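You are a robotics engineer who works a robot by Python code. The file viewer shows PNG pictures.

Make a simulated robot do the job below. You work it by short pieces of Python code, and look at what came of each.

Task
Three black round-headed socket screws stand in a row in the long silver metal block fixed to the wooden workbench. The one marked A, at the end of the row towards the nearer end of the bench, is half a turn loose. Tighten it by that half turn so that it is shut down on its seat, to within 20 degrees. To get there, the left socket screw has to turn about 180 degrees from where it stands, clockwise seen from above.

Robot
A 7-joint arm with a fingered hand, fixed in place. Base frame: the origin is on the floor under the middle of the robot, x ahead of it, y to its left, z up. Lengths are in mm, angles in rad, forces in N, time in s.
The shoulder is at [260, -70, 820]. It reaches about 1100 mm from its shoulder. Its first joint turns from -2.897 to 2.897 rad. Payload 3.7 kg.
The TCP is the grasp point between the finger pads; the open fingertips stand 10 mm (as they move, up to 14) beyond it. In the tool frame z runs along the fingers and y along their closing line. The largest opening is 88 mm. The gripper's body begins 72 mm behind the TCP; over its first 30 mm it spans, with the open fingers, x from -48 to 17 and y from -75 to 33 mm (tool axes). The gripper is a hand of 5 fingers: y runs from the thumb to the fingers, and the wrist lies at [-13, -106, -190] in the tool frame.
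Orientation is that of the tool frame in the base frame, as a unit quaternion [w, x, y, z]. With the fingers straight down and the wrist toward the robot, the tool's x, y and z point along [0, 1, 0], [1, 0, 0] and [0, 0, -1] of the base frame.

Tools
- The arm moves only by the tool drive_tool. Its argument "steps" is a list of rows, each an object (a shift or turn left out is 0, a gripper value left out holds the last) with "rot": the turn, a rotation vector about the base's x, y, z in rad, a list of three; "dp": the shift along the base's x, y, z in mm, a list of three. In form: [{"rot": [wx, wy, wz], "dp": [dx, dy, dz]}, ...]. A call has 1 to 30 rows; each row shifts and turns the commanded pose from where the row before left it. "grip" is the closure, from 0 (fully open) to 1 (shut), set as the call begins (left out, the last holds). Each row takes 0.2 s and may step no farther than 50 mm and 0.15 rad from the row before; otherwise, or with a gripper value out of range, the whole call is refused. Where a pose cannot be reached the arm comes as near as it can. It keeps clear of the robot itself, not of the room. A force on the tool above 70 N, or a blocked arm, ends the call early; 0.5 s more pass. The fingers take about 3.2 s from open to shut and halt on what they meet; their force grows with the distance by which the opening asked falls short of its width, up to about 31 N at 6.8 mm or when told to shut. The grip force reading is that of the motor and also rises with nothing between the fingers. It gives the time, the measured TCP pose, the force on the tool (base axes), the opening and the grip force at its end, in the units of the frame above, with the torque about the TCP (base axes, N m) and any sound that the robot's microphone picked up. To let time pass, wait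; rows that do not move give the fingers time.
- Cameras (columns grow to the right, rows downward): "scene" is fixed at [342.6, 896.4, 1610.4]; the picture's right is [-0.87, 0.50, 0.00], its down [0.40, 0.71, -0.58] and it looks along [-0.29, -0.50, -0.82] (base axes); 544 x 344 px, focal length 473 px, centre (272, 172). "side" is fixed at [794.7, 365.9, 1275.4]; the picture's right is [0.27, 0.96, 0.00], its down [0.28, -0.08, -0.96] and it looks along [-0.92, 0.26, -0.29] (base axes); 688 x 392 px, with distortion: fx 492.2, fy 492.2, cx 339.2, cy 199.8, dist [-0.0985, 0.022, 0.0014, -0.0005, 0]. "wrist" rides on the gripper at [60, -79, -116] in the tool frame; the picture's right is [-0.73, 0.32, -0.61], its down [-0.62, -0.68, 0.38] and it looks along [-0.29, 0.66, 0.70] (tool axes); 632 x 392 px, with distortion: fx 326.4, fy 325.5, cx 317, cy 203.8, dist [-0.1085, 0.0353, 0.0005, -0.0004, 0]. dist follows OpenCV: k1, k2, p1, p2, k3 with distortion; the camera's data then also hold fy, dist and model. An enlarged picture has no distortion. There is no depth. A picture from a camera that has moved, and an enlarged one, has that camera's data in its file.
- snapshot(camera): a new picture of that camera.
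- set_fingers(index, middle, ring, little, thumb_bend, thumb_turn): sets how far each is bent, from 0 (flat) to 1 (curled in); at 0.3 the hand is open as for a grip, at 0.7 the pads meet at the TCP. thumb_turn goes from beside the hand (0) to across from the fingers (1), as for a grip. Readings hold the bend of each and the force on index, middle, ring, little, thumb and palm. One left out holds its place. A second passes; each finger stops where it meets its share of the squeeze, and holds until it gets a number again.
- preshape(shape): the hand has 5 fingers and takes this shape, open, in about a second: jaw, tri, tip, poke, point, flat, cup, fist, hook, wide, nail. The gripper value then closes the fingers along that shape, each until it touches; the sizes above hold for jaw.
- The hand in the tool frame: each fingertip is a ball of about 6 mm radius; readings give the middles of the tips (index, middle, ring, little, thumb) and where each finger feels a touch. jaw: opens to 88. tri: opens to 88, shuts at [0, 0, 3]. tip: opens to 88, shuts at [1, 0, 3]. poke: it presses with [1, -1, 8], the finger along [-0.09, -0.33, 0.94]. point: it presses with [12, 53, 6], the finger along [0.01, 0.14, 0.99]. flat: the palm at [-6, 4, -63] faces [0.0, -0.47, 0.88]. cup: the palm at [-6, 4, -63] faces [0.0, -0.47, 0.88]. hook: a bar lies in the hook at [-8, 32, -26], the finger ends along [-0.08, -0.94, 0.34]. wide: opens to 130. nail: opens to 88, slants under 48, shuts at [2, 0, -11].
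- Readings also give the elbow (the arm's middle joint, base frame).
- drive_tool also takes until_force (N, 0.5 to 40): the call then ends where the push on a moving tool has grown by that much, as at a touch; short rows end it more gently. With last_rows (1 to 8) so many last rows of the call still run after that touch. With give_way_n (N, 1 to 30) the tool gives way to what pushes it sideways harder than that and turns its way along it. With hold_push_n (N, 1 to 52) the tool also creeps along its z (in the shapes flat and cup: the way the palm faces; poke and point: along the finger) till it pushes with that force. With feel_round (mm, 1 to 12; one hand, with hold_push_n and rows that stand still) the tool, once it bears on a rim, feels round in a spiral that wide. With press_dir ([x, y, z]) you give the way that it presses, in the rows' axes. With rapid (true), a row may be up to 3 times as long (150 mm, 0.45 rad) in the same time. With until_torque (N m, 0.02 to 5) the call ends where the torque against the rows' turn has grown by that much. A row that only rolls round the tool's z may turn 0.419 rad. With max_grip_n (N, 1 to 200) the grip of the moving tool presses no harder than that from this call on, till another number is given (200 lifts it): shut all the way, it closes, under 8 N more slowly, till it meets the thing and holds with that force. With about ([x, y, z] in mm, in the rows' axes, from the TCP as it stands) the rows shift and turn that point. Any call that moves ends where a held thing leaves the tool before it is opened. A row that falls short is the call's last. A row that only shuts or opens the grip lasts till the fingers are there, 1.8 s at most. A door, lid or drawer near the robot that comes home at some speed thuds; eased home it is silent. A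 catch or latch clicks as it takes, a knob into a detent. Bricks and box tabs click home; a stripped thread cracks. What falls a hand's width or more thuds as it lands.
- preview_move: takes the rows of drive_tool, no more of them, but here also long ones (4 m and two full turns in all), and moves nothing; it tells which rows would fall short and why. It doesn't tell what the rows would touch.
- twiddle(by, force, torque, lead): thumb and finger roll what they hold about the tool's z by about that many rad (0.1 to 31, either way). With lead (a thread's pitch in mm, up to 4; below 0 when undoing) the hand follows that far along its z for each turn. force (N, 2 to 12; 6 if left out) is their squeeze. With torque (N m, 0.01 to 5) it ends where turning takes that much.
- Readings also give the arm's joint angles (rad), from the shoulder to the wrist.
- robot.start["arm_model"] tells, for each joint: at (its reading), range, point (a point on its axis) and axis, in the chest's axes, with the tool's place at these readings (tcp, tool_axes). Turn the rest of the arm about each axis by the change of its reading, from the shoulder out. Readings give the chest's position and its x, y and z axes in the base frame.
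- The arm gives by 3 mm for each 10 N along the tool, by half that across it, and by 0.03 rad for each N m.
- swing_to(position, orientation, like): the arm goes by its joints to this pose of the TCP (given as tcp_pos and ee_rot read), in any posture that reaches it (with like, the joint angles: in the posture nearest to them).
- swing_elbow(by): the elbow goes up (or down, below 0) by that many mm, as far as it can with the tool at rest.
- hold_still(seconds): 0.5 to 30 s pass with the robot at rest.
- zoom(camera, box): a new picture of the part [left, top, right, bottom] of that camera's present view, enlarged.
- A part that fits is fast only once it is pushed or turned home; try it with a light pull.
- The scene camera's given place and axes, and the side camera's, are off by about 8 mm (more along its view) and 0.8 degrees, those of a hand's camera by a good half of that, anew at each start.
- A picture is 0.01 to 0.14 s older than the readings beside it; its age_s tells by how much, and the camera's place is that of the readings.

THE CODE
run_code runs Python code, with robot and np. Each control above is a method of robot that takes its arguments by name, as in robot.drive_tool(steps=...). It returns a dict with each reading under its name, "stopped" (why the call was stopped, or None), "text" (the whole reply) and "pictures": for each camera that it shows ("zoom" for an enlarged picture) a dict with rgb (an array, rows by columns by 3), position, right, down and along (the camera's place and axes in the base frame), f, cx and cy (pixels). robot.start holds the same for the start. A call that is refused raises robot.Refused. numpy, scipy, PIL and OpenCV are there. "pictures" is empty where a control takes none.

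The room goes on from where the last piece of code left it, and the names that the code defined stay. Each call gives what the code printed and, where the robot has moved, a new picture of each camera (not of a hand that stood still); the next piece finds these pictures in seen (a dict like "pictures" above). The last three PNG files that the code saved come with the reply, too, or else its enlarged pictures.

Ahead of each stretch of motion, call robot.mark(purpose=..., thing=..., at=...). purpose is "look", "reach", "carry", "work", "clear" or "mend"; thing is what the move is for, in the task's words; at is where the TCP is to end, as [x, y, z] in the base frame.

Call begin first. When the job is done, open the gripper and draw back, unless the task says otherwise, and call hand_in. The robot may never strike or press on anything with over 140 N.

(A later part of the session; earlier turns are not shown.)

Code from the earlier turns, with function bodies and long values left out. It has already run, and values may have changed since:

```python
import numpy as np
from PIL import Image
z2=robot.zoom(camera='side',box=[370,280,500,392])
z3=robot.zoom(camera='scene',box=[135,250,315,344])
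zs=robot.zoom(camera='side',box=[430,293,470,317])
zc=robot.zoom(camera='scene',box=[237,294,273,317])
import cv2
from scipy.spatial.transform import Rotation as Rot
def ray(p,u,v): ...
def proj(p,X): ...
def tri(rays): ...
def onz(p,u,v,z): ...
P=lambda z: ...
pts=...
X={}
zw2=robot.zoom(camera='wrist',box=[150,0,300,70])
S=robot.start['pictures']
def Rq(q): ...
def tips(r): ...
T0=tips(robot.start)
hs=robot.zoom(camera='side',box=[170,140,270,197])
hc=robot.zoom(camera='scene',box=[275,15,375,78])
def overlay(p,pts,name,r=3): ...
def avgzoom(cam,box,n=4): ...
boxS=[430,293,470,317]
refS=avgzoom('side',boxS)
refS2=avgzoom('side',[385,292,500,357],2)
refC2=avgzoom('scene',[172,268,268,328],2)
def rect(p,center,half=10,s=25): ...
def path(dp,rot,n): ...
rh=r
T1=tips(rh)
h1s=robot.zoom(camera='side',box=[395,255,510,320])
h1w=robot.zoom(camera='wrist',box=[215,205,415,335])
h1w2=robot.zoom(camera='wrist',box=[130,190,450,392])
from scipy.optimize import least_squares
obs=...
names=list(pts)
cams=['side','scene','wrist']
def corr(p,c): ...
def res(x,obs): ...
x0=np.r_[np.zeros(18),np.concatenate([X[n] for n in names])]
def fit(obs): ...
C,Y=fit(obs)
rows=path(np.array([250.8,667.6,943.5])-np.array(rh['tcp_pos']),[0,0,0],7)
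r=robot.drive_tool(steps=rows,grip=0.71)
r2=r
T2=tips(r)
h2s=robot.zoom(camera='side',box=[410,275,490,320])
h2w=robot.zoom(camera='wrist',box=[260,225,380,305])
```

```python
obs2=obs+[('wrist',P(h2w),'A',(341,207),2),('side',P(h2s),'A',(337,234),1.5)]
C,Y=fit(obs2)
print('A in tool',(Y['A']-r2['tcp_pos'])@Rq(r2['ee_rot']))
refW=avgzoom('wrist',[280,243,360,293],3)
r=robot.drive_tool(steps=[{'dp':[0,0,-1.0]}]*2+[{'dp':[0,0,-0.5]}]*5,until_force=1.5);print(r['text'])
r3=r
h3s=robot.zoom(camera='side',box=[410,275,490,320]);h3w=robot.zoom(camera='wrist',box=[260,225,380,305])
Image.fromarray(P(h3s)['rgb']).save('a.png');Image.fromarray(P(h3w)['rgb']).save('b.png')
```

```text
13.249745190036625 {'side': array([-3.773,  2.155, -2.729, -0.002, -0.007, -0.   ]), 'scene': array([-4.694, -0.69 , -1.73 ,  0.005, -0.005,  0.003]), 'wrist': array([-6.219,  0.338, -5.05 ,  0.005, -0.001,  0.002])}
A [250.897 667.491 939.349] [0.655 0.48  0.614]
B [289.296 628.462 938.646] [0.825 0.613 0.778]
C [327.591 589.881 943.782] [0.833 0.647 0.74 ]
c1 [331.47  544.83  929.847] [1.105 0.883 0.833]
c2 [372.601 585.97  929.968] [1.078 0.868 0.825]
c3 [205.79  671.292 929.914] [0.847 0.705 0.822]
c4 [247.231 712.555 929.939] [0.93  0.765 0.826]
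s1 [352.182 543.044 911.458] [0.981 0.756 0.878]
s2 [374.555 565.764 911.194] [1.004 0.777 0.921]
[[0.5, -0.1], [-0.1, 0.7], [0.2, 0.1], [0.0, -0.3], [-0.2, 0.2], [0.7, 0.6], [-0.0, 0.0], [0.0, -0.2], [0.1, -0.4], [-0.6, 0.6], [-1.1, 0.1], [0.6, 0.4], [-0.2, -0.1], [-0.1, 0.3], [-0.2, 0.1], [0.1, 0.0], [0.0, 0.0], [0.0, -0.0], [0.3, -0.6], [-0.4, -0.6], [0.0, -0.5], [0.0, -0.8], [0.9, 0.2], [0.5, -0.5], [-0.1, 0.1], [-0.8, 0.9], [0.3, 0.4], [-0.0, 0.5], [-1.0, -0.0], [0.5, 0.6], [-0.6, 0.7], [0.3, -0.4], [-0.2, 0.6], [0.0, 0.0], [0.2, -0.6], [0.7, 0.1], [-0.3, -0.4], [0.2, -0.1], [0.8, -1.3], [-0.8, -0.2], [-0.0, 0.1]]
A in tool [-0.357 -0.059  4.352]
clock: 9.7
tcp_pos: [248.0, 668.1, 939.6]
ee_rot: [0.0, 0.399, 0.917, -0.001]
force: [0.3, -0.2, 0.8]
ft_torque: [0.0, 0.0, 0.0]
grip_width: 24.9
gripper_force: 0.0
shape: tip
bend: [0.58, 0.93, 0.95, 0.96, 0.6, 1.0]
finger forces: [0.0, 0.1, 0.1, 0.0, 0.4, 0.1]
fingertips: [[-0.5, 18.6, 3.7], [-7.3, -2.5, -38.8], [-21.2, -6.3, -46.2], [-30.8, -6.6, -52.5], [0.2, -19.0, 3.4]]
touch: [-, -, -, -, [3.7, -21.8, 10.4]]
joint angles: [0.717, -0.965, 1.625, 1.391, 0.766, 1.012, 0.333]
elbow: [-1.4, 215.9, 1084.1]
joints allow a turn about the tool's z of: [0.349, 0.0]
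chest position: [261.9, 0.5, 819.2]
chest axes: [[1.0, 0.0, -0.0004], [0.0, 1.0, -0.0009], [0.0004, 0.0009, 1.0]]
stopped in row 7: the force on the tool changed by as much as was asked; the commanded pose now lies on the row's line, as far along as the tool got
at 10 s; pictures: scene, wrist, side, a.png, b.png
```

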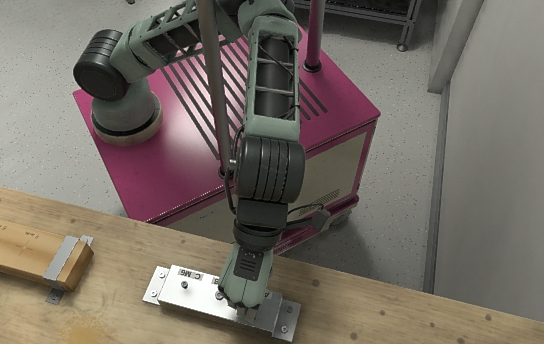

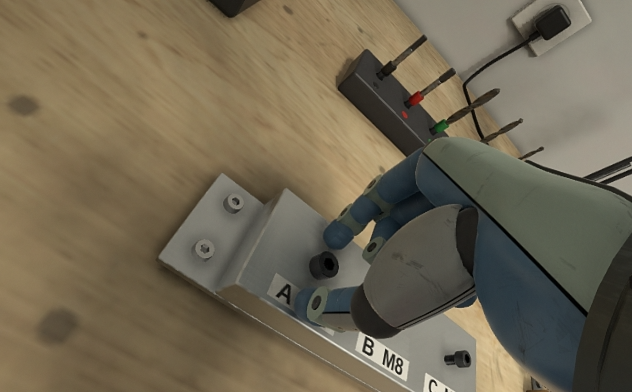

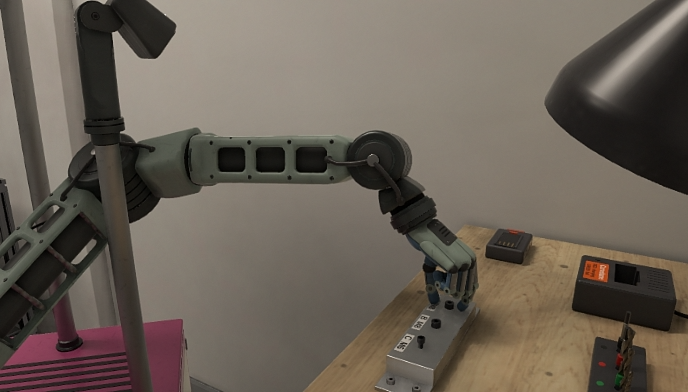

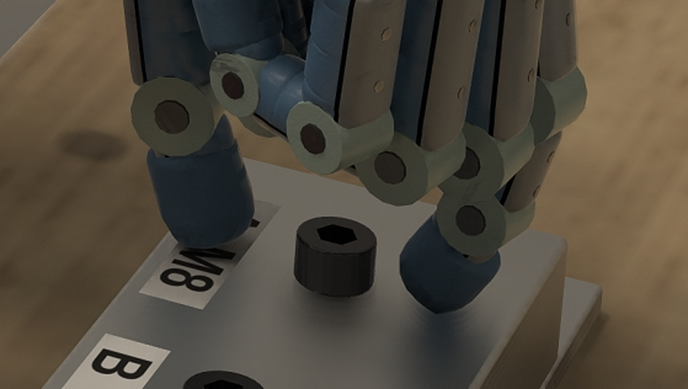

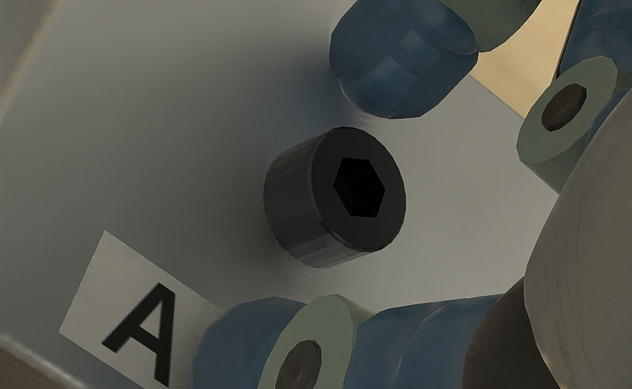

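```python
rows=[{'dp':[1.3,-0.3,0.6]},{'dp':[1.3,-0.3,0.3]}]
print(robot.preview_move(steps=rows)['text'])
r=robot.drive_tool(steps=rows);print(r['text'])
r4=r
print('A in tool',(Y['A']-r['tcp_pos'])@Rq(r['ee_rot']))
h4s=robot.zoom(camera='side',box=[410,275,490,320]);h4w=robot.zoom(camera='wrist',box=[260,225,380,305])
Image.fromarray(P(h4s)['rgb']).save('a.png');Image.fromarray(P(h4w)['rgb']).save('b.png')
```

```text
every row is in reach
fingertips at the last pose, as now bent (base frame): [[266.0, 680.0, 938.0], [255.0, 660.0, 980.0], [262.0, 648.0, 986.0], [268.0, 640.0, 992.0], [238.0, 654.0, 938.0]]
clock: 10.6
tcp_pos: [252.4, 665.7, 941.4]
ee_rot: [0.0, 0.399, 0.917, -0.001]
force: [-0.5, 0.9, 0.0]
ft_torque: [0.03, -0.02, 0.0]
grip_width: 28.8
gripper_force: 0.1
shape: tip
bend: [0.58, 0.93, 0.95, 0.96, 0.56, 1.0]
finger forces: [0.1, 0.0, 0.0, 0.0, 0.0, 0.0]
fingertips: [[-0.5, 18.6, 3.7], [-7.3, -2.5, -38.8], [-21.2, -6.3, -46.2], [-30.8, -6.6, -52.5], [0.2, -20.3, 3.0]]
joint angles: [0.721, -0.963, 1.625, 1.393, 0.766, 1.011, 0.328]
elbow: [-0.7, 214.5, 1085.5]
joints allow a turn about the tool's z of: [0.349, 0.0]
chest position: [261.9, 0.5, 819.2]
chest axes: [[1.0, 0.0, -0.0004], [0.0, 1.0, -0.001], [0.0004, 0.001, 1.0]]
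A in tool [2.336 0.125 2.049]
at 11 s; pictures: scene, wrist, side, a.png, b.png
```

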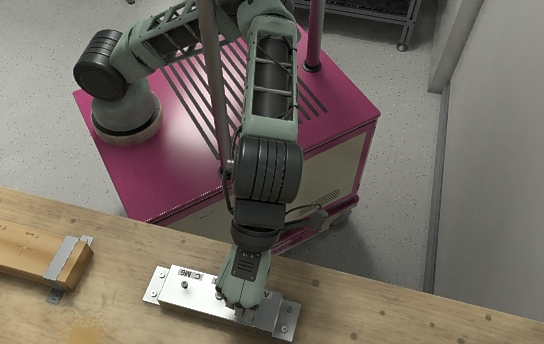

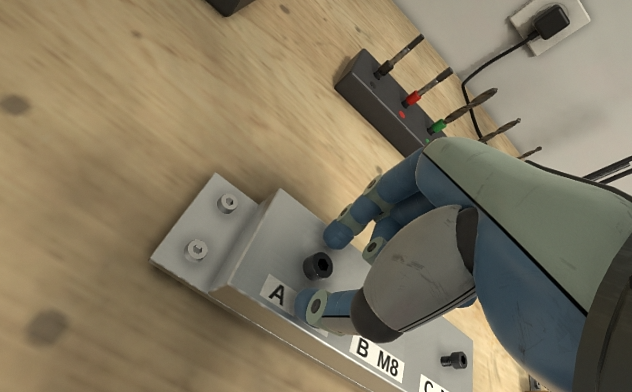

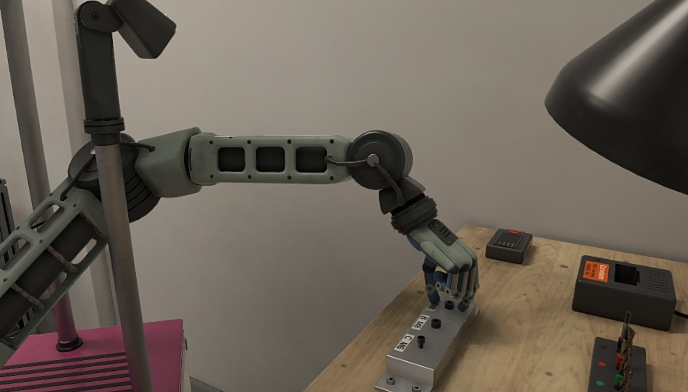

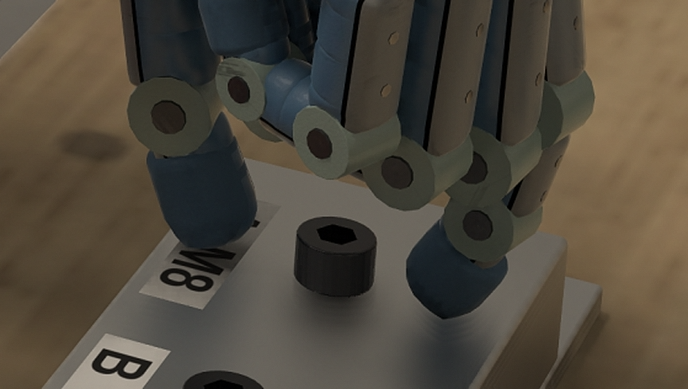

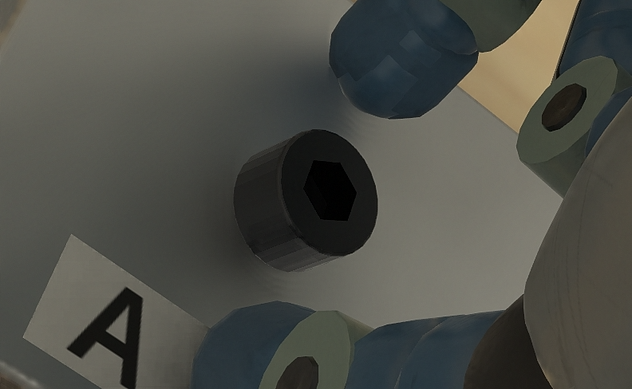

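```python
r=robot.drive_tool(steps=[{'dp':[-0.5,0.6,-0.3]},{'dp':[-0.5,0.6,-0.3]}],grip=0.78);print(r['text'])
r5=r
print('A in tool',(Y['A']-r['tcp_pos'])@Rq(r['ee_rot']))
def look():
    a=robot.zoom(camera='side',box=[410,275,490,320]);b=robot.zoom(camera='wrist',box=[260,225,380,305])
    Image.fromarray(P(a)['rgb']).save('a.png');Image.fromarray(P(b)['rgb']).save('b.png');return P(a),P(b)
l5=look()
```

```text
clock: 11.9
tcp_pos: [250.8, 668.8, 944.6]
ee_rot: [0.0, 0.399, 0.917, 0.001]
force: [0.2, 2.4, 8.6]
ft_torque: [0.03, -0.01, 0.05]
grip_width: 14.3
gripper_force: 3.1
shape: tip
bend: [0.71, 0.99, 0.99, 1.0, 0.65, 1.0]
finger forces: [7.9, 0.1, 0.0, 0.0, 1.7, 0.0]
fingertips: [[1.4, 5.8, 1.6], [-6.5, -2.9, -47.3], [-20.7, -5.7, -51.8], [-30.6, -7.1, -57.2], [-1.6, -5.6, 0.0]]
touch: [[0.4, 4.3, 5.1], -, -, -, [-1.5, -5.5, 4.2]]
joint angles: [0.724, -0.963, 1.623, 1.382, 0.766, 1.012, 0.333]
elbow: [0.3, 214.7, 1083.9]
joints allow a turn about the tool's z of: [0.349, 0.0]
chest position: [261.9, 0.5, 819.2]
chest axes: [[1.0, 0.0, -0.0003], [0.0, 1.0, -0.0009], [0.0003, 0.0009, 1.0]]
A in tool [-1.028 -0.831  5.249]
at 12 s; pictures: scene, wrist, side, a.png, b.png
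```

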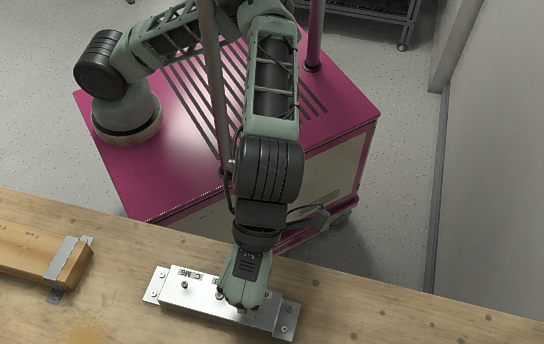

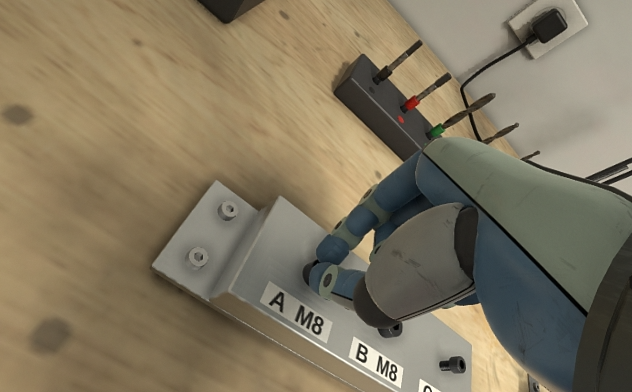

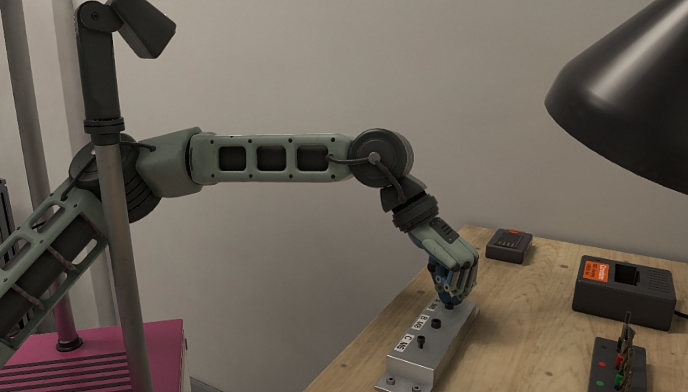

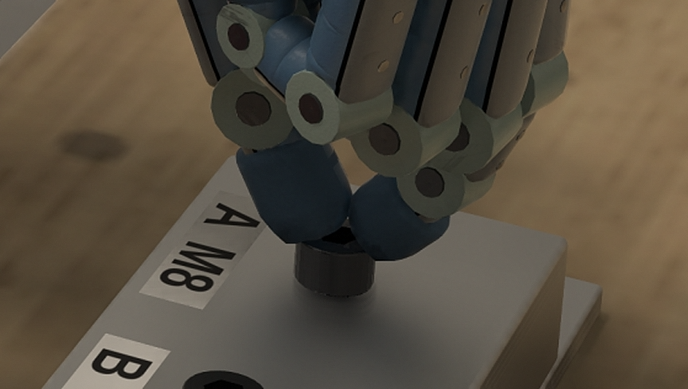

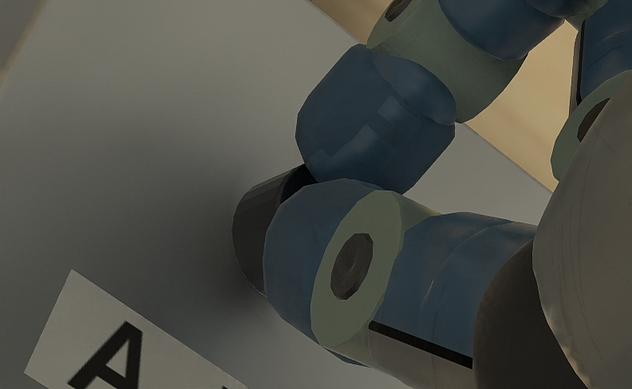

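```python
robot.mark(purpose='mend',thing='socket screw A',at=[250.9,667.5,940.6])
r=robot.drive_tool(steps=[{'dp':[0,0,3]},{},{},{'dp':[0,0,-1.5]},{'dp':[0,0,-1.3]}],grip=0.71,max_grip_n=12);print(r['text'])
r6=r
print('A in tool',(Y['A']-r['tcp_pos'])@Rq(r['ee_rot']))
l6=look()
def hexang(p,cam,c0=None,show=None):
    q=corr(p,C[cam]);c0=Y['A'] if c0 is None else c0
    im=rect(q,c0,10,25).mean(2);g=cv2.GaussianBlur(im,(0,0),2)
    from scipy.ndimage import map_coordinates
    from scipy.optimize import minimize
    def score(v):
        cx,cy,a,rr=v;s=0
        t=np.linspace(-0.5,0.5,11)*rr
        for k in range(6):
            th=np.radians(a+30+60*k);n=np.array([np.cos(th),np.sin(th)]);e=np.array([-n[1],n[0]])
            for off,sg in((0.15,1),(-0.15,-1)):
                pp=np.array([cx,cy])+n*(rr+off)+t[:,None]*e
                s+=sg*map_coordinates(g,[249.5-pp[:,1]*25,249.5+pp[:,0]*25],order=1).mean()
        return -s
    best=min(((score([x,y,a,2.95]),x,y,a) for x in np.arange(-1.5,1.6,.5) for y in np.arange(-1.5,1.6,.5) for a in range(0,60,10)))
    o=minimize(score,[*best[1:],2.95],method='Nelder-Mead',options={'initial_simplex':np.array([*best[1:],2.95])+np.vstack([np.zeros(4),np.diag([.2,.2,4,.1])])})
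    return o.x,o.fun,im
for nm,p,c in(('refS',refS,'side'),('refW',refW,'wrist'),('now s',l6[0],'side'),('now w',l6[1],'wrist')):
    print(nm,hexang(p,c)[:2])
```

```text
clock: 13.3
tcp_pos: [251.4, 668.1, 940.1]
ee_rot: [0.0, 0.399, 0.917, 0.0]
force: [0.7, -0.6, -0.7]
ft_torque: [0.02, 0.01, 0.02]
grip_width: 27.8
gripper_force: 0.1
shape: tip
bend: [0.58, 0.93, 0.95, 0.96, 0.57, 1.0]
finger forces: [0.1, 0.0, 0.1, 0.0, 0.0, 0.1]
fingertips: [[0.1, 19.3, 3.5], [-7.6, -3.2, -40.0], [-21.0, -6.3, -45.6], [-31.8, -7.3, -52.2], [0.1, -19.9, 2.1]]
joint angles: [0.721, -0.965, 1.627, 1.389, 0.766, 1.011, 0.332]
elbow: [-1.4, 217.5, 1086.0]
joints allow a turn about the tool's z of: [0.349, 0.0]
chest position: [261.9, 0.5, 819.2]
chest axes: [[1.0, 0.0, -0.0004], [0.0, 1.0, -0.001], [0.0004, 0.001, 1.0]]
A in tool [-0.103 -0.783  0.751]
refS (array([ 0.051, -0.083, 44.596,  2.987]), np.float64(-168.11000061035156))
refW (array([ 0.249, -0.041, 44.764,  2.983]), np.float64(-134.86163330078125))
now s (array([-0.106, -0.048, 52.579,  2.981]), np.float64(-166.4148712158203))
now w (array([ 0.937,  0.885, 52.892,  3.01 ]), np.float64(-127.3804702758789))
at 13 s; pictures: scene, wrist, side, a.png, b.png
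```

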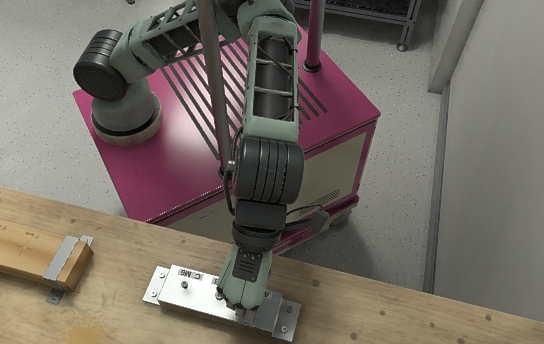

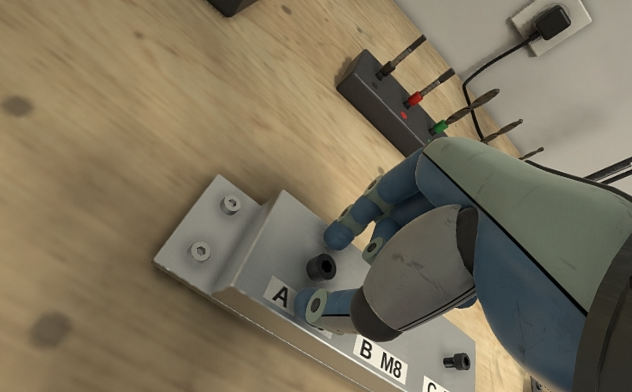

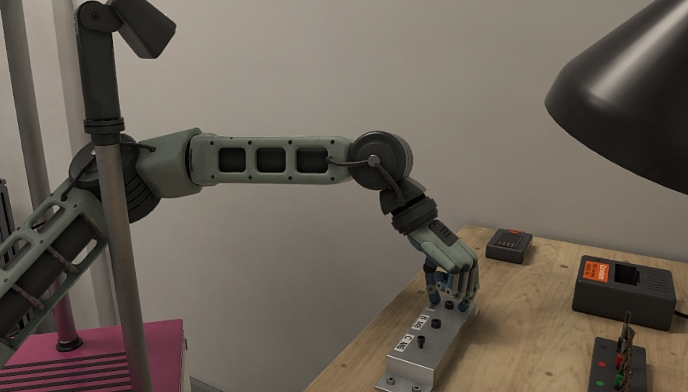

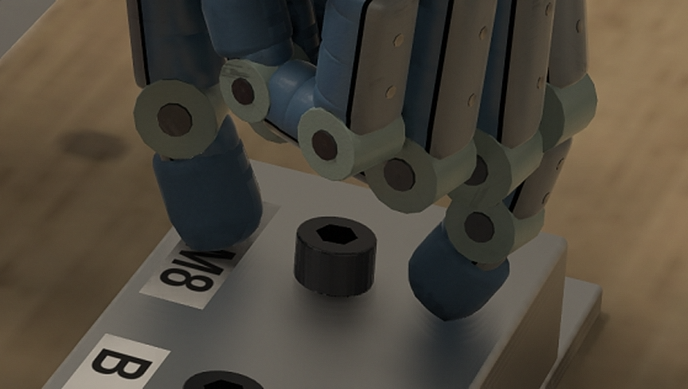

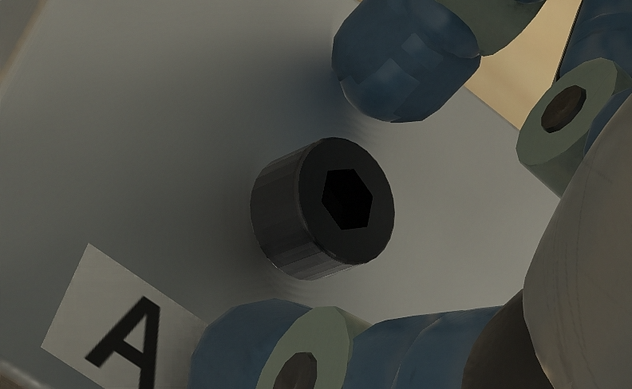

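```python
robot.mark(purpose='work',thing='socket screw A',at=[251,667.8,940])
r=robot.twiddle(by=0.8,force=5,lead=1.25);print(r['text'])
r7=r
print('A in tool',(Y['A']-r['tcp_pos'])@Rq(r['ee_rot']))
l7=look()
for nm,p,c in(('now s',l7[0],'side'),('now w',l7[1],'wrist')):
    print(nm,hexang(p,c)[:2])
```

```text
clock: 20.9
tcp_pos: [250.4, 668.2, 941.1]
ee_rot: [0.0, 0.399, 0.917, 0.0]
force: [0.1, -1.2, -0.3]
mean force: [0.67, 0.71, 0.78]
ft_torque: [0.0, -0.01, 0.03]
grip_width: 15.1
gripper_force: 0.1
shape: tip
bend: [0.63, 0.94, 0.96, 0.97, 0.64, 1.0]
finger forces: [0.1, 0.1, 0.0, 0.0, 0.0, 0.0]
fingertips: [[4.5, 13.2, 3.9], [-6.9, -1.9, -41.4], [-21.3, -4.8, -46.7], [-29.2, -5.7, -53.3], [-3.8, -14.0, 1.8]]
joint angles: [0.723, -0.965, 1.625, 1.388, 0.766, 1.012, 0.332]
elbow: [-1.4, 217.5, 1086.0]
chest position: [261.9, 0.5, 819.2]
chest axes: [[1.0, 0.0, -0.0004], [0.0, 1.0, -0.001], [0.0004, 0.001, 1.0]]
fingers rolled: 0.75
strokes: 2
A in tool [-0.858 -0.119  1.751]
now s (array([-0.015, -0.102, 35.612,  2.979]), np.float64(-159.65357971191406))
now w (array([-0.262,  0.882, 35.918,  2.979]), np.float64(-135.2740478515625))
at 21 s; pictures: scene, wrist, side, a.png, b.png
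```

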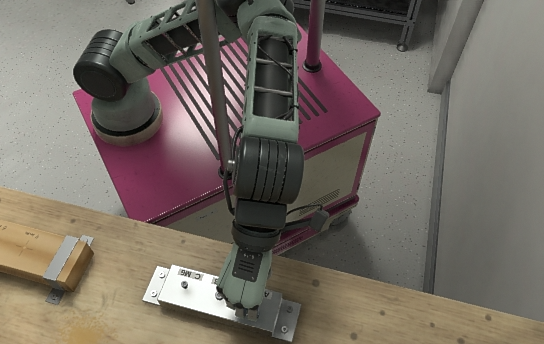

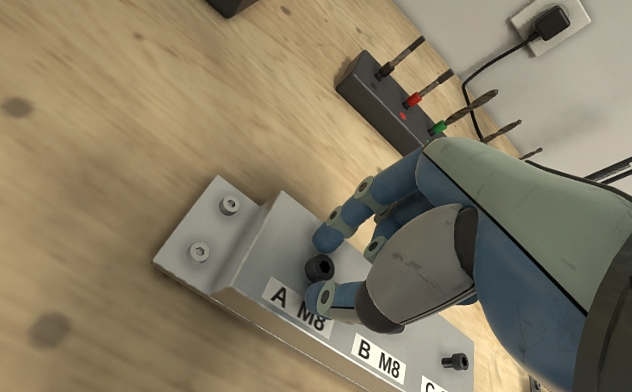

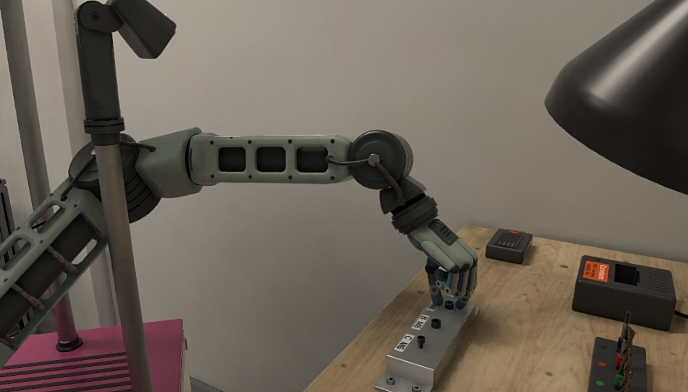

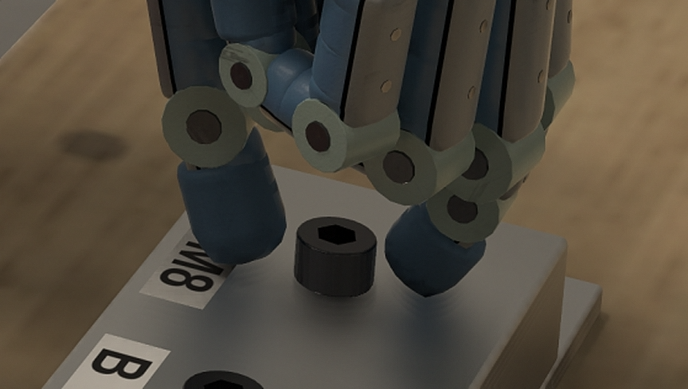

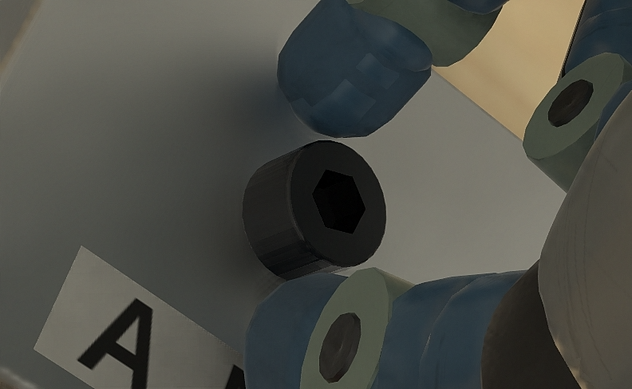

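```python
vd=np.array(S['side']['position'])-Y['A'];kk=np.linalg.norm(vd[:2])/vd[2];vd=vd[:2]/np.linalg.norm(vd[:2])
b6=hexang(l6[0],'side')[0]
def status():
    l=look();a=hexang(l[0],'side');w=hexang(l[1],'wrist')
    dz=(a[0][:2]-b6[:2])@vd/kk;est=dz/1.25*360-8
    t=(44.6-a[0][2])%60;t+=60*round((est-t)/60)
    print('hex side',a[0],round(a[1]),'wrist',w[0],round(w[1]),'| turn by height %.0f, by hex %.1f'%(est,t));return l
r=robot.twiddle(by=2.4,force=7,lead=1.25);print(r['text'])
print('A in tool',(Y['A']-r['tcp_pos'])@Rq(r['ee_rot']))
l8=status()
```

```text
clock: 35.6
tcp_pos: [250.6, 667.9, 943.8]
ee_rot: [0.0, 0.399, 0.917, -0.001]
force: [-0.1, -0.4, -0.4]
mean force: [0.31, -0.35, 0.18]
ft_torque: [0.02, -0.02, 0.02]
grip_width: 16.1
gripper_force: 0.1
shape: tip
bend: [0.62, 0.95, 0.96, 0.98, 0.63, 1.0]
finger forces: [0.1, 0.0, 0.0, 0.0, 0.0, 0.0]
fingertips: [[4.5, 14.5, 3.8], [-6.9, -3.2, -43.3], [-20.5, -5.5, -48.2], [-30.7, -8.0, -53.1], [-2.2, -14.4, 2.2]]
joint angles: [0.723, -0.963, 1.623, 1.384, 0.763, 1.018, 0.333]
elbow: [2.1, 215.6, 1083.8]
chest position: [262.0, 0.4, 819.2]
chest axes: [[1.0, 0.0, -0.0004], [0.0, 1.0, -0.001], [0.0004, 0.001, 1.0]]
fingers rolled: 2.007
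strokes: 6
stopped: it turns too hard, or the strokes slip, at about 0.08 N m
A in tool [-0.499 -0.053  4.452]
hex side [ 0.583 -0.442 48.721  2.968] -163 wrist [ 0.27   0.068 48.947  3.004] -141 | turn by height 115, by hex 115.9
at 36 s; pictures: scene, wrist, side, a.png, b.png
```

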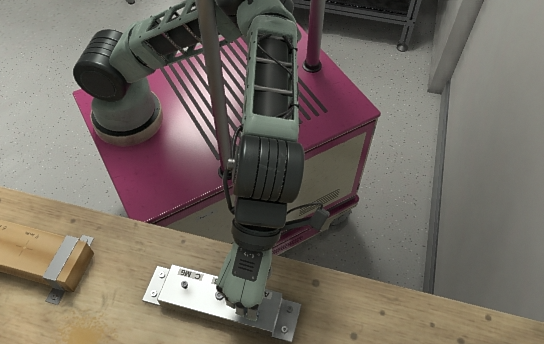

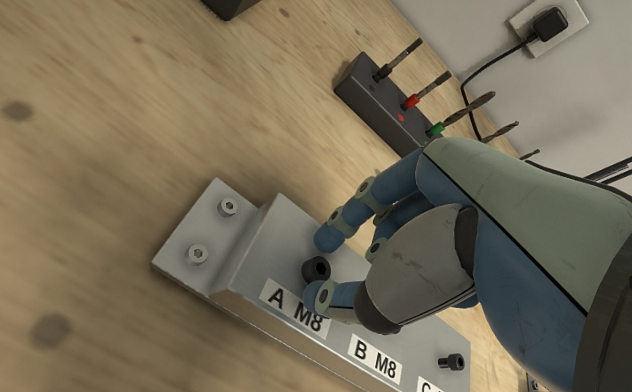

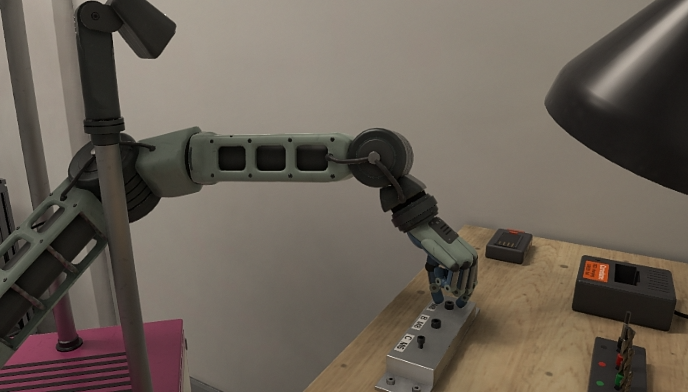

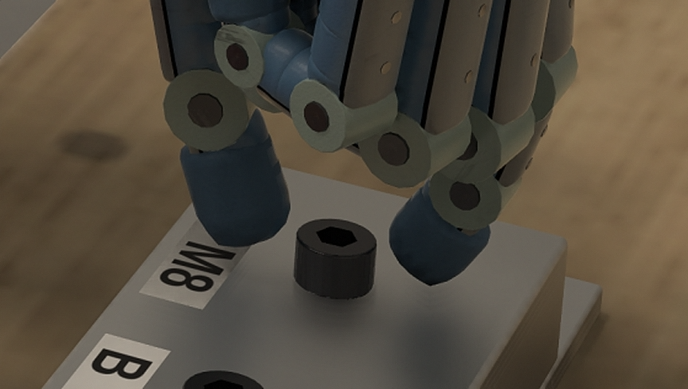

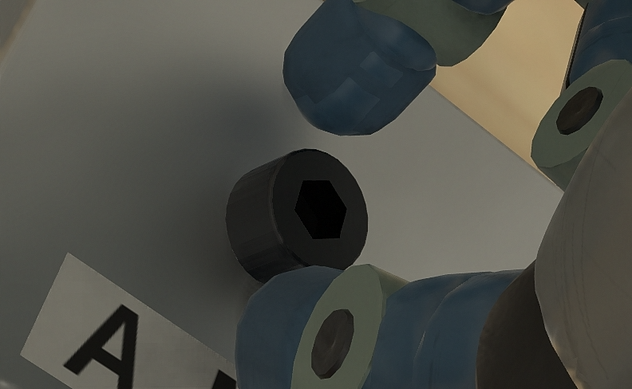

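```python
r=robot.drive_tool(steps=[{'dp':[0.1,-0.1,-2.0]},{'dp':[0.1,0,-1.5]}]);print(r['text'])
At=(Y['A']-r['tcp_pos'])@Rq(r['ee_rot']);print('A in tool',At)
if abs(At[0])<1.6 and abs(At[1])<2 and r['tcp_pos'][2]<941.5 and r['force'][2]<2:
    r=robot.twiddle(by=1.7,force=7,lead=1.25);print(r['text'])
    print('A in tool',(Y['A']-r['tcp_pos'])@Rq(r['ee_rot']))
l9=status()
```

```text
clock: 36.4
tcp_pos: [251.3, 668.2, 941.8]
ee_rot: [0.0, 0.399, 0.917, 0.0]
force: [-0.4, 0.0, 1.2]
ft_torque: [-0.02, 0.0, -0.01]
grip_width: 16.1
gripper_force: 0.1
shape: tip
bend: [0.62, 0.93, 0.95, 0.96, 0.62, 1.0]
finger forces: [0.5, 0.1, 0.0, 0.1, 0.0, 0.1]
fingertips: [[-0.4, 14.8, 3.5], [-7.5, -2.0, -38.9], [-20.0, -6.1, -47.0], [-31.0, -7.0, -51.8], [-0.1, -14.5, 2.4]]
touch: [[2.6, 15.4, 11.2], -, -, -, -]
joint angles: [0.723, -0.965, 1.627, 1.391, 0.766, 1.011, 0.33]
elbow: [-1.4, 216.5, 1084.3]
joints allow a turn about the tool's z of: [0.349, 0.0]
chest position: [261.9, 0.5, 819.2]
chest axes: [[1.0, 0.0, -0.0004], [0.0, 1.0, -0.0009], [0.0004, 0.0009, 1.0]]
A in tool [-0.244 -0.778  2.451]
hex side [ 0.58  -0.441 48.801  2.968] -163 wrist [ 1.69   0.257 48.857  3.026] -119 | turn by height 115, by hex 115.8
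at 36 s; pictures: scene, wrist, side, a.png, b.png
```

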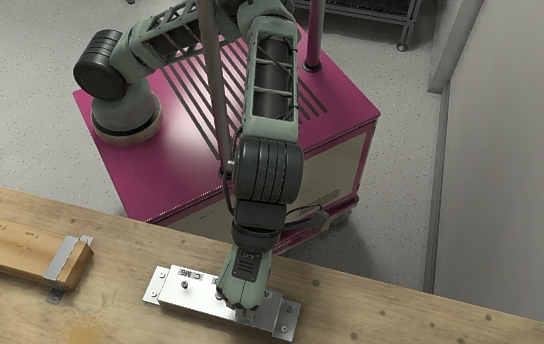

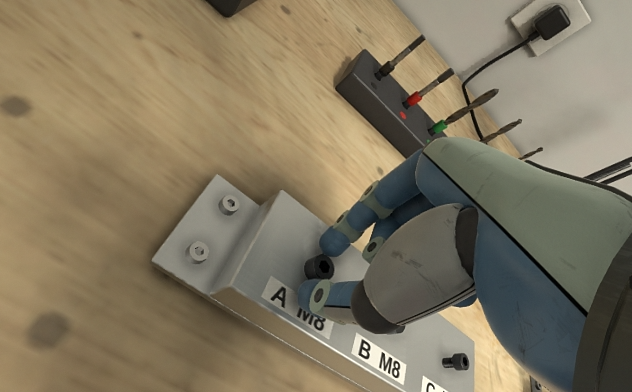

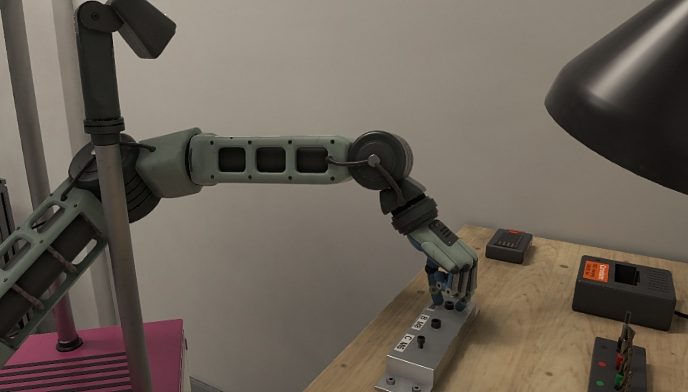

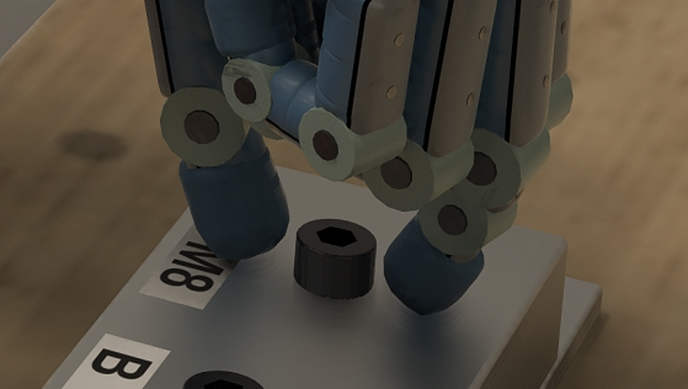

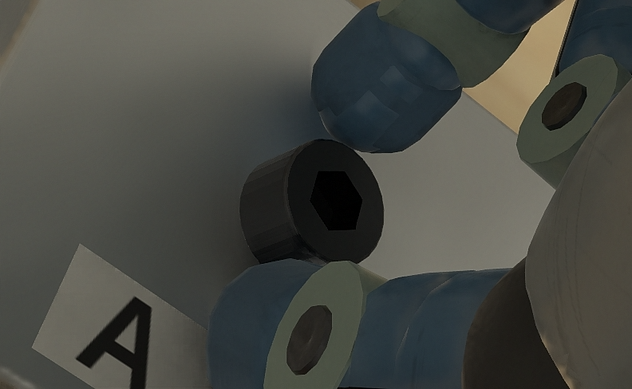

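```python
r=robot.twiddle(by=1.6,force=7,lead=1.25);print(r['text'])
print('A in tool',(Y['A']-r['tcp_pos'])@Rq(r['ee_rot']))
l10=status()
```

```text
clock: 55.2
tcp_pos: [251.5, 667.9, 943.5]
ee_rot: [0.0, 0.399, 0.917, -0.001]
force: [-0.7, -0.6, 0.9]
mean force: [1.61, 0.92, 0.65]
ft_torque: [0.02, 0.0, -0.03]
grip_width: 9.3
gripper_force: 0.0
shape: tip
bend: [0.64, 0.95, 0.97, 0.98, 0.66, 1.0]
finger forces: [0.0, 0.1, 0.0, 0.0, 0.0, 0.1]
fingertips: [[5.8, 11.5, 3.9], [-6.9, -3.0, -42.8], [-21.6, -6.0, -49.5], [-30.7, -5.4, -54.5], [-5.2, -12.2, 3.2]]
joint angles: [0.723, -0.962, 1.623, 1.384, 0.763, 1.018, 0.333]
elbow: [2.2, 216.9, 1083.4]
chest position: [262.0, 0.5, 819.2]
chest axes: [[1.0, 0.0, -0.0004], [0.0, 1.0, -0.001], [0.0004, 0.001, 1.0]]
fingers rolled: 1.588
strokes: 8
A in tool [ 0.115 -0.712  4.153]
hex side [ 0.951 -0.645 44.859  2.971] -165 wrist [ 1.378 -0.1   44.551  3.004] -127 | turn by height 181, by hex 179.7
at 55 s; pictures: scene, wrist, side, a.png, b.png
```

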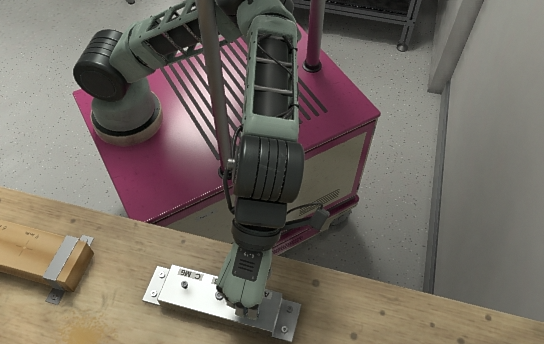

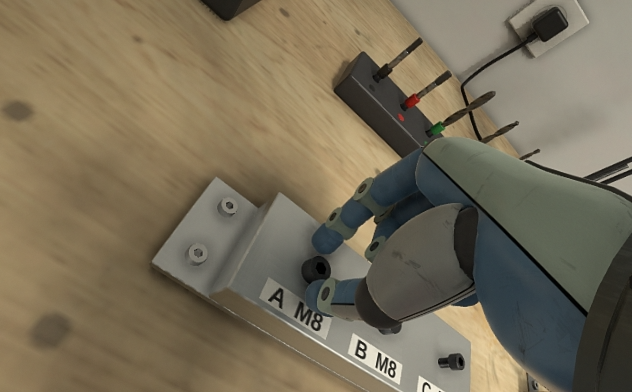

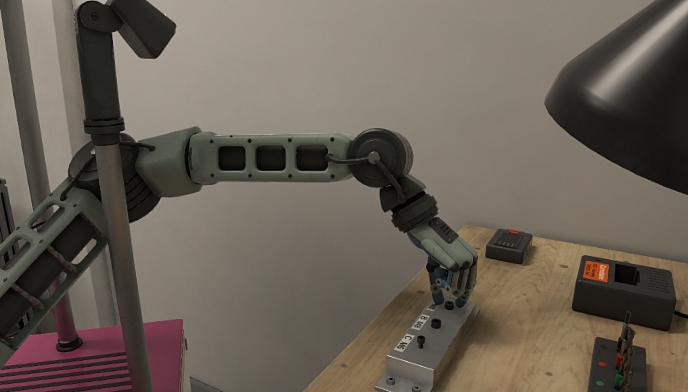

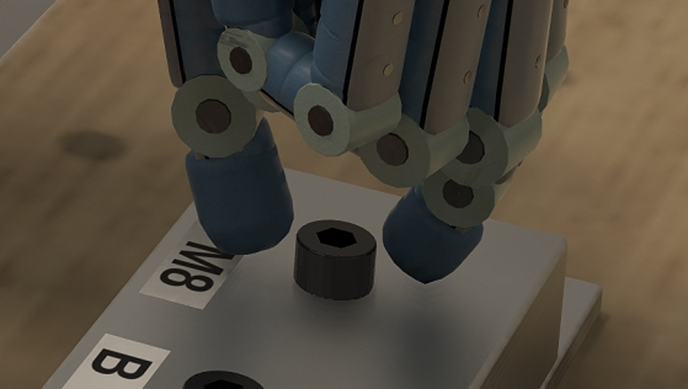

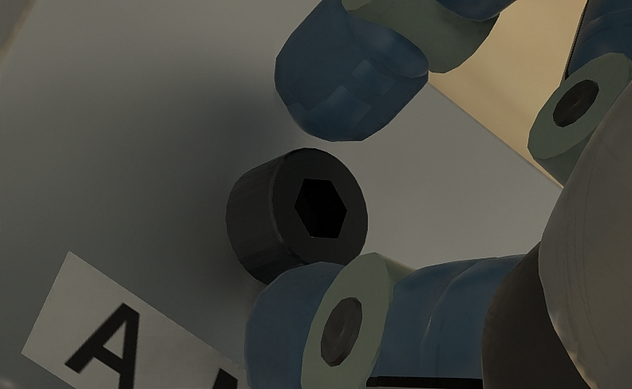

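```python
rows=[{'dp':[0,0,5]},{'dp':[0,0,10]},{'dp':[-3,-3,15]},{'dp':[-8,-8,18]},{'dp':[-13,-13,18]},{'dp':[-16,-16,15]},{'dp':[-16,-16,10]},{'dp':[-13,-13,6]},{'dp':[-8,-8,2]},{'dp':[-3,-3,1]}]
pv=robot.preview_move(steps=rows);print(pv['text'])
if not pv.get('would fall short'):
    end=np.array(r['tcp_pos'])+np.sum([x['dp'] for x in rows],0)
    robot.mark(purpose='clear',thing='socket screw A',at=[float(x) for x in end])
    r=robot.drive_tool(steps=rows,grip=0);print(r['text'])
l11=status()
endS=avgzoom('side',boxS,3);print('ref',hexang(refS,'side')[0],'end',hexang(endS,'side')[0])
endS2=avgzoom('side',[385,292,500,357],2);endC2=avgzoom('scene',[172,268,268,328],2)
print('B',hexang(refS2,'side',Y['B'])[0],hexang(endS2,'side',Y['B'])[0])
Image.fromarray(np.clip(np.vstack([np.hstack([refS['rgb'],endS['rgb']]),np.hstack([refS2['rgb'],endS2['rgb']])])*1.5,0,255).astype(np.uint8)).save('a.png')
Image.fromarray(np.hstack([refC2['rgb'],endC2['rgb']]).astype(np.uint8)).save('b.png')
```

```text
every row is in reach
fingertips at the last pose, as now bent (base frame): [[178.0, 600.0, 1039.0], [175.0, 582.0, 1085.0], [181.0, 569.0, 1091.0], [188.0, 561.0, 1096.0], [164.0, 577.0, 1040.0]]
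clock: 57.8
tcp_pos: [171.7, 588.1, 1042.5]
ee_rot: [0.0, 0.399, 0.917, 0.0]
force: [-0.2, 0.3, -0.3]
ft_torque: [0.02, 0.01, -0.01]
grip_width: 83.0
gripper_force: 0.0
shape: tip
bend: [0.3, 0.93, 0.95, 0.97, 0.35, 0.98]
finger forces: [0.0, 0.0, 0.0, 0.0, 0.0, 0.1]
fingertips: [[0.2, 50.1, 1.6], [-8.1, -2.7, -39.0], [-20.5, -5.5, -47.6], [-30.5, -6.1, -51.8], [0.2, -50.1, 0.1]]
joint angles: [0.478, -0.874, 1.44, 1.403, 0.641, 1.18, 0.414]
elbow: [-34.4, 131.4, 1122.5]
joints allow a turn about the tool's z of: [1.047, -0.349]
chest position: [261.9, 0.3, 819.2]
chest axes: [[1.0, 0.0, -0.0003], [0.0, 1.0, -0.0007], [0.0003, 0.0007, 1.0]]
hex side [ 0.95  -0.641 44.864  2.97 ] -170 wrist [-1.5  -1.5   0.    2.95] 0 | turn by height 180, by hex 179.7
ref [ 0.051 -0.083 44.596  2.987] end [ 1.061 -0.645 44.645  2.982]
B [ 0.27   0.063 44.343  2.971] [ 0.27   0.06  44.393  2.974]
at 58 s; pictures: scene, wrist, side, a.png, b.png
```

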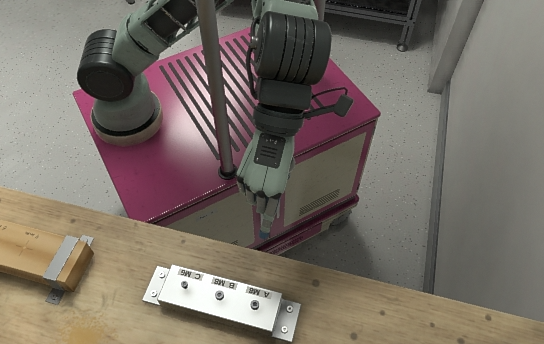

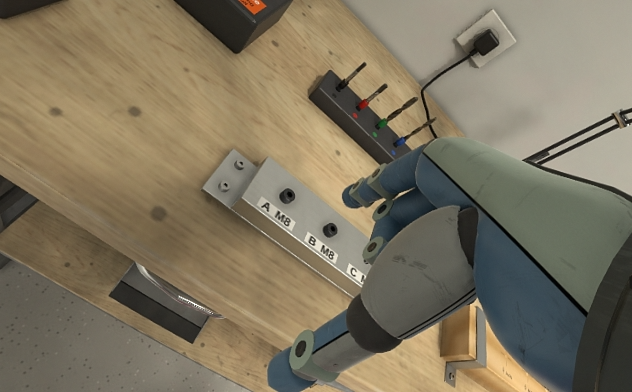

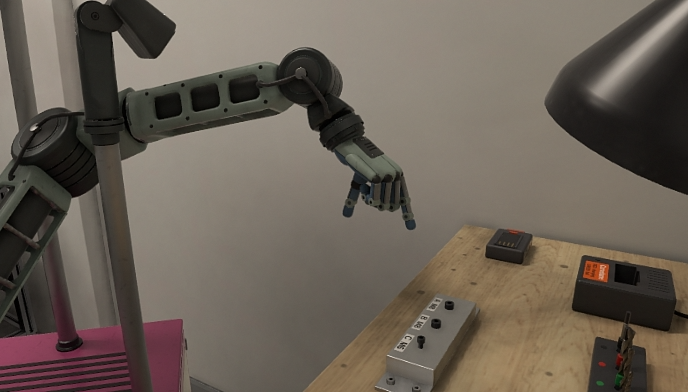

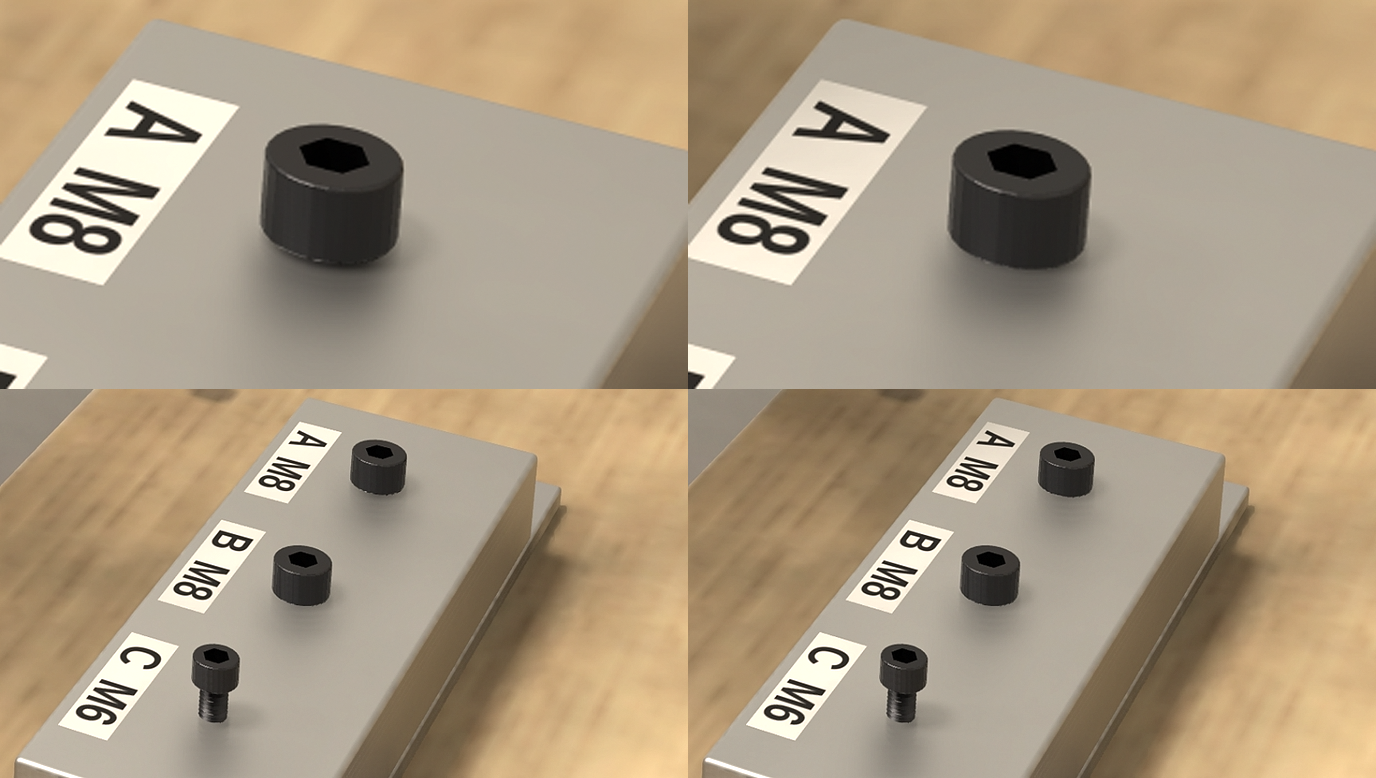

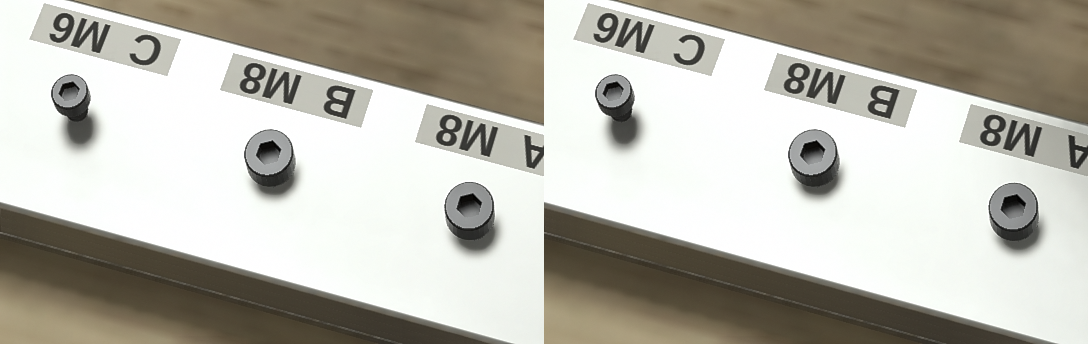

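Request:
hand_in()

```text
Handed in.
```

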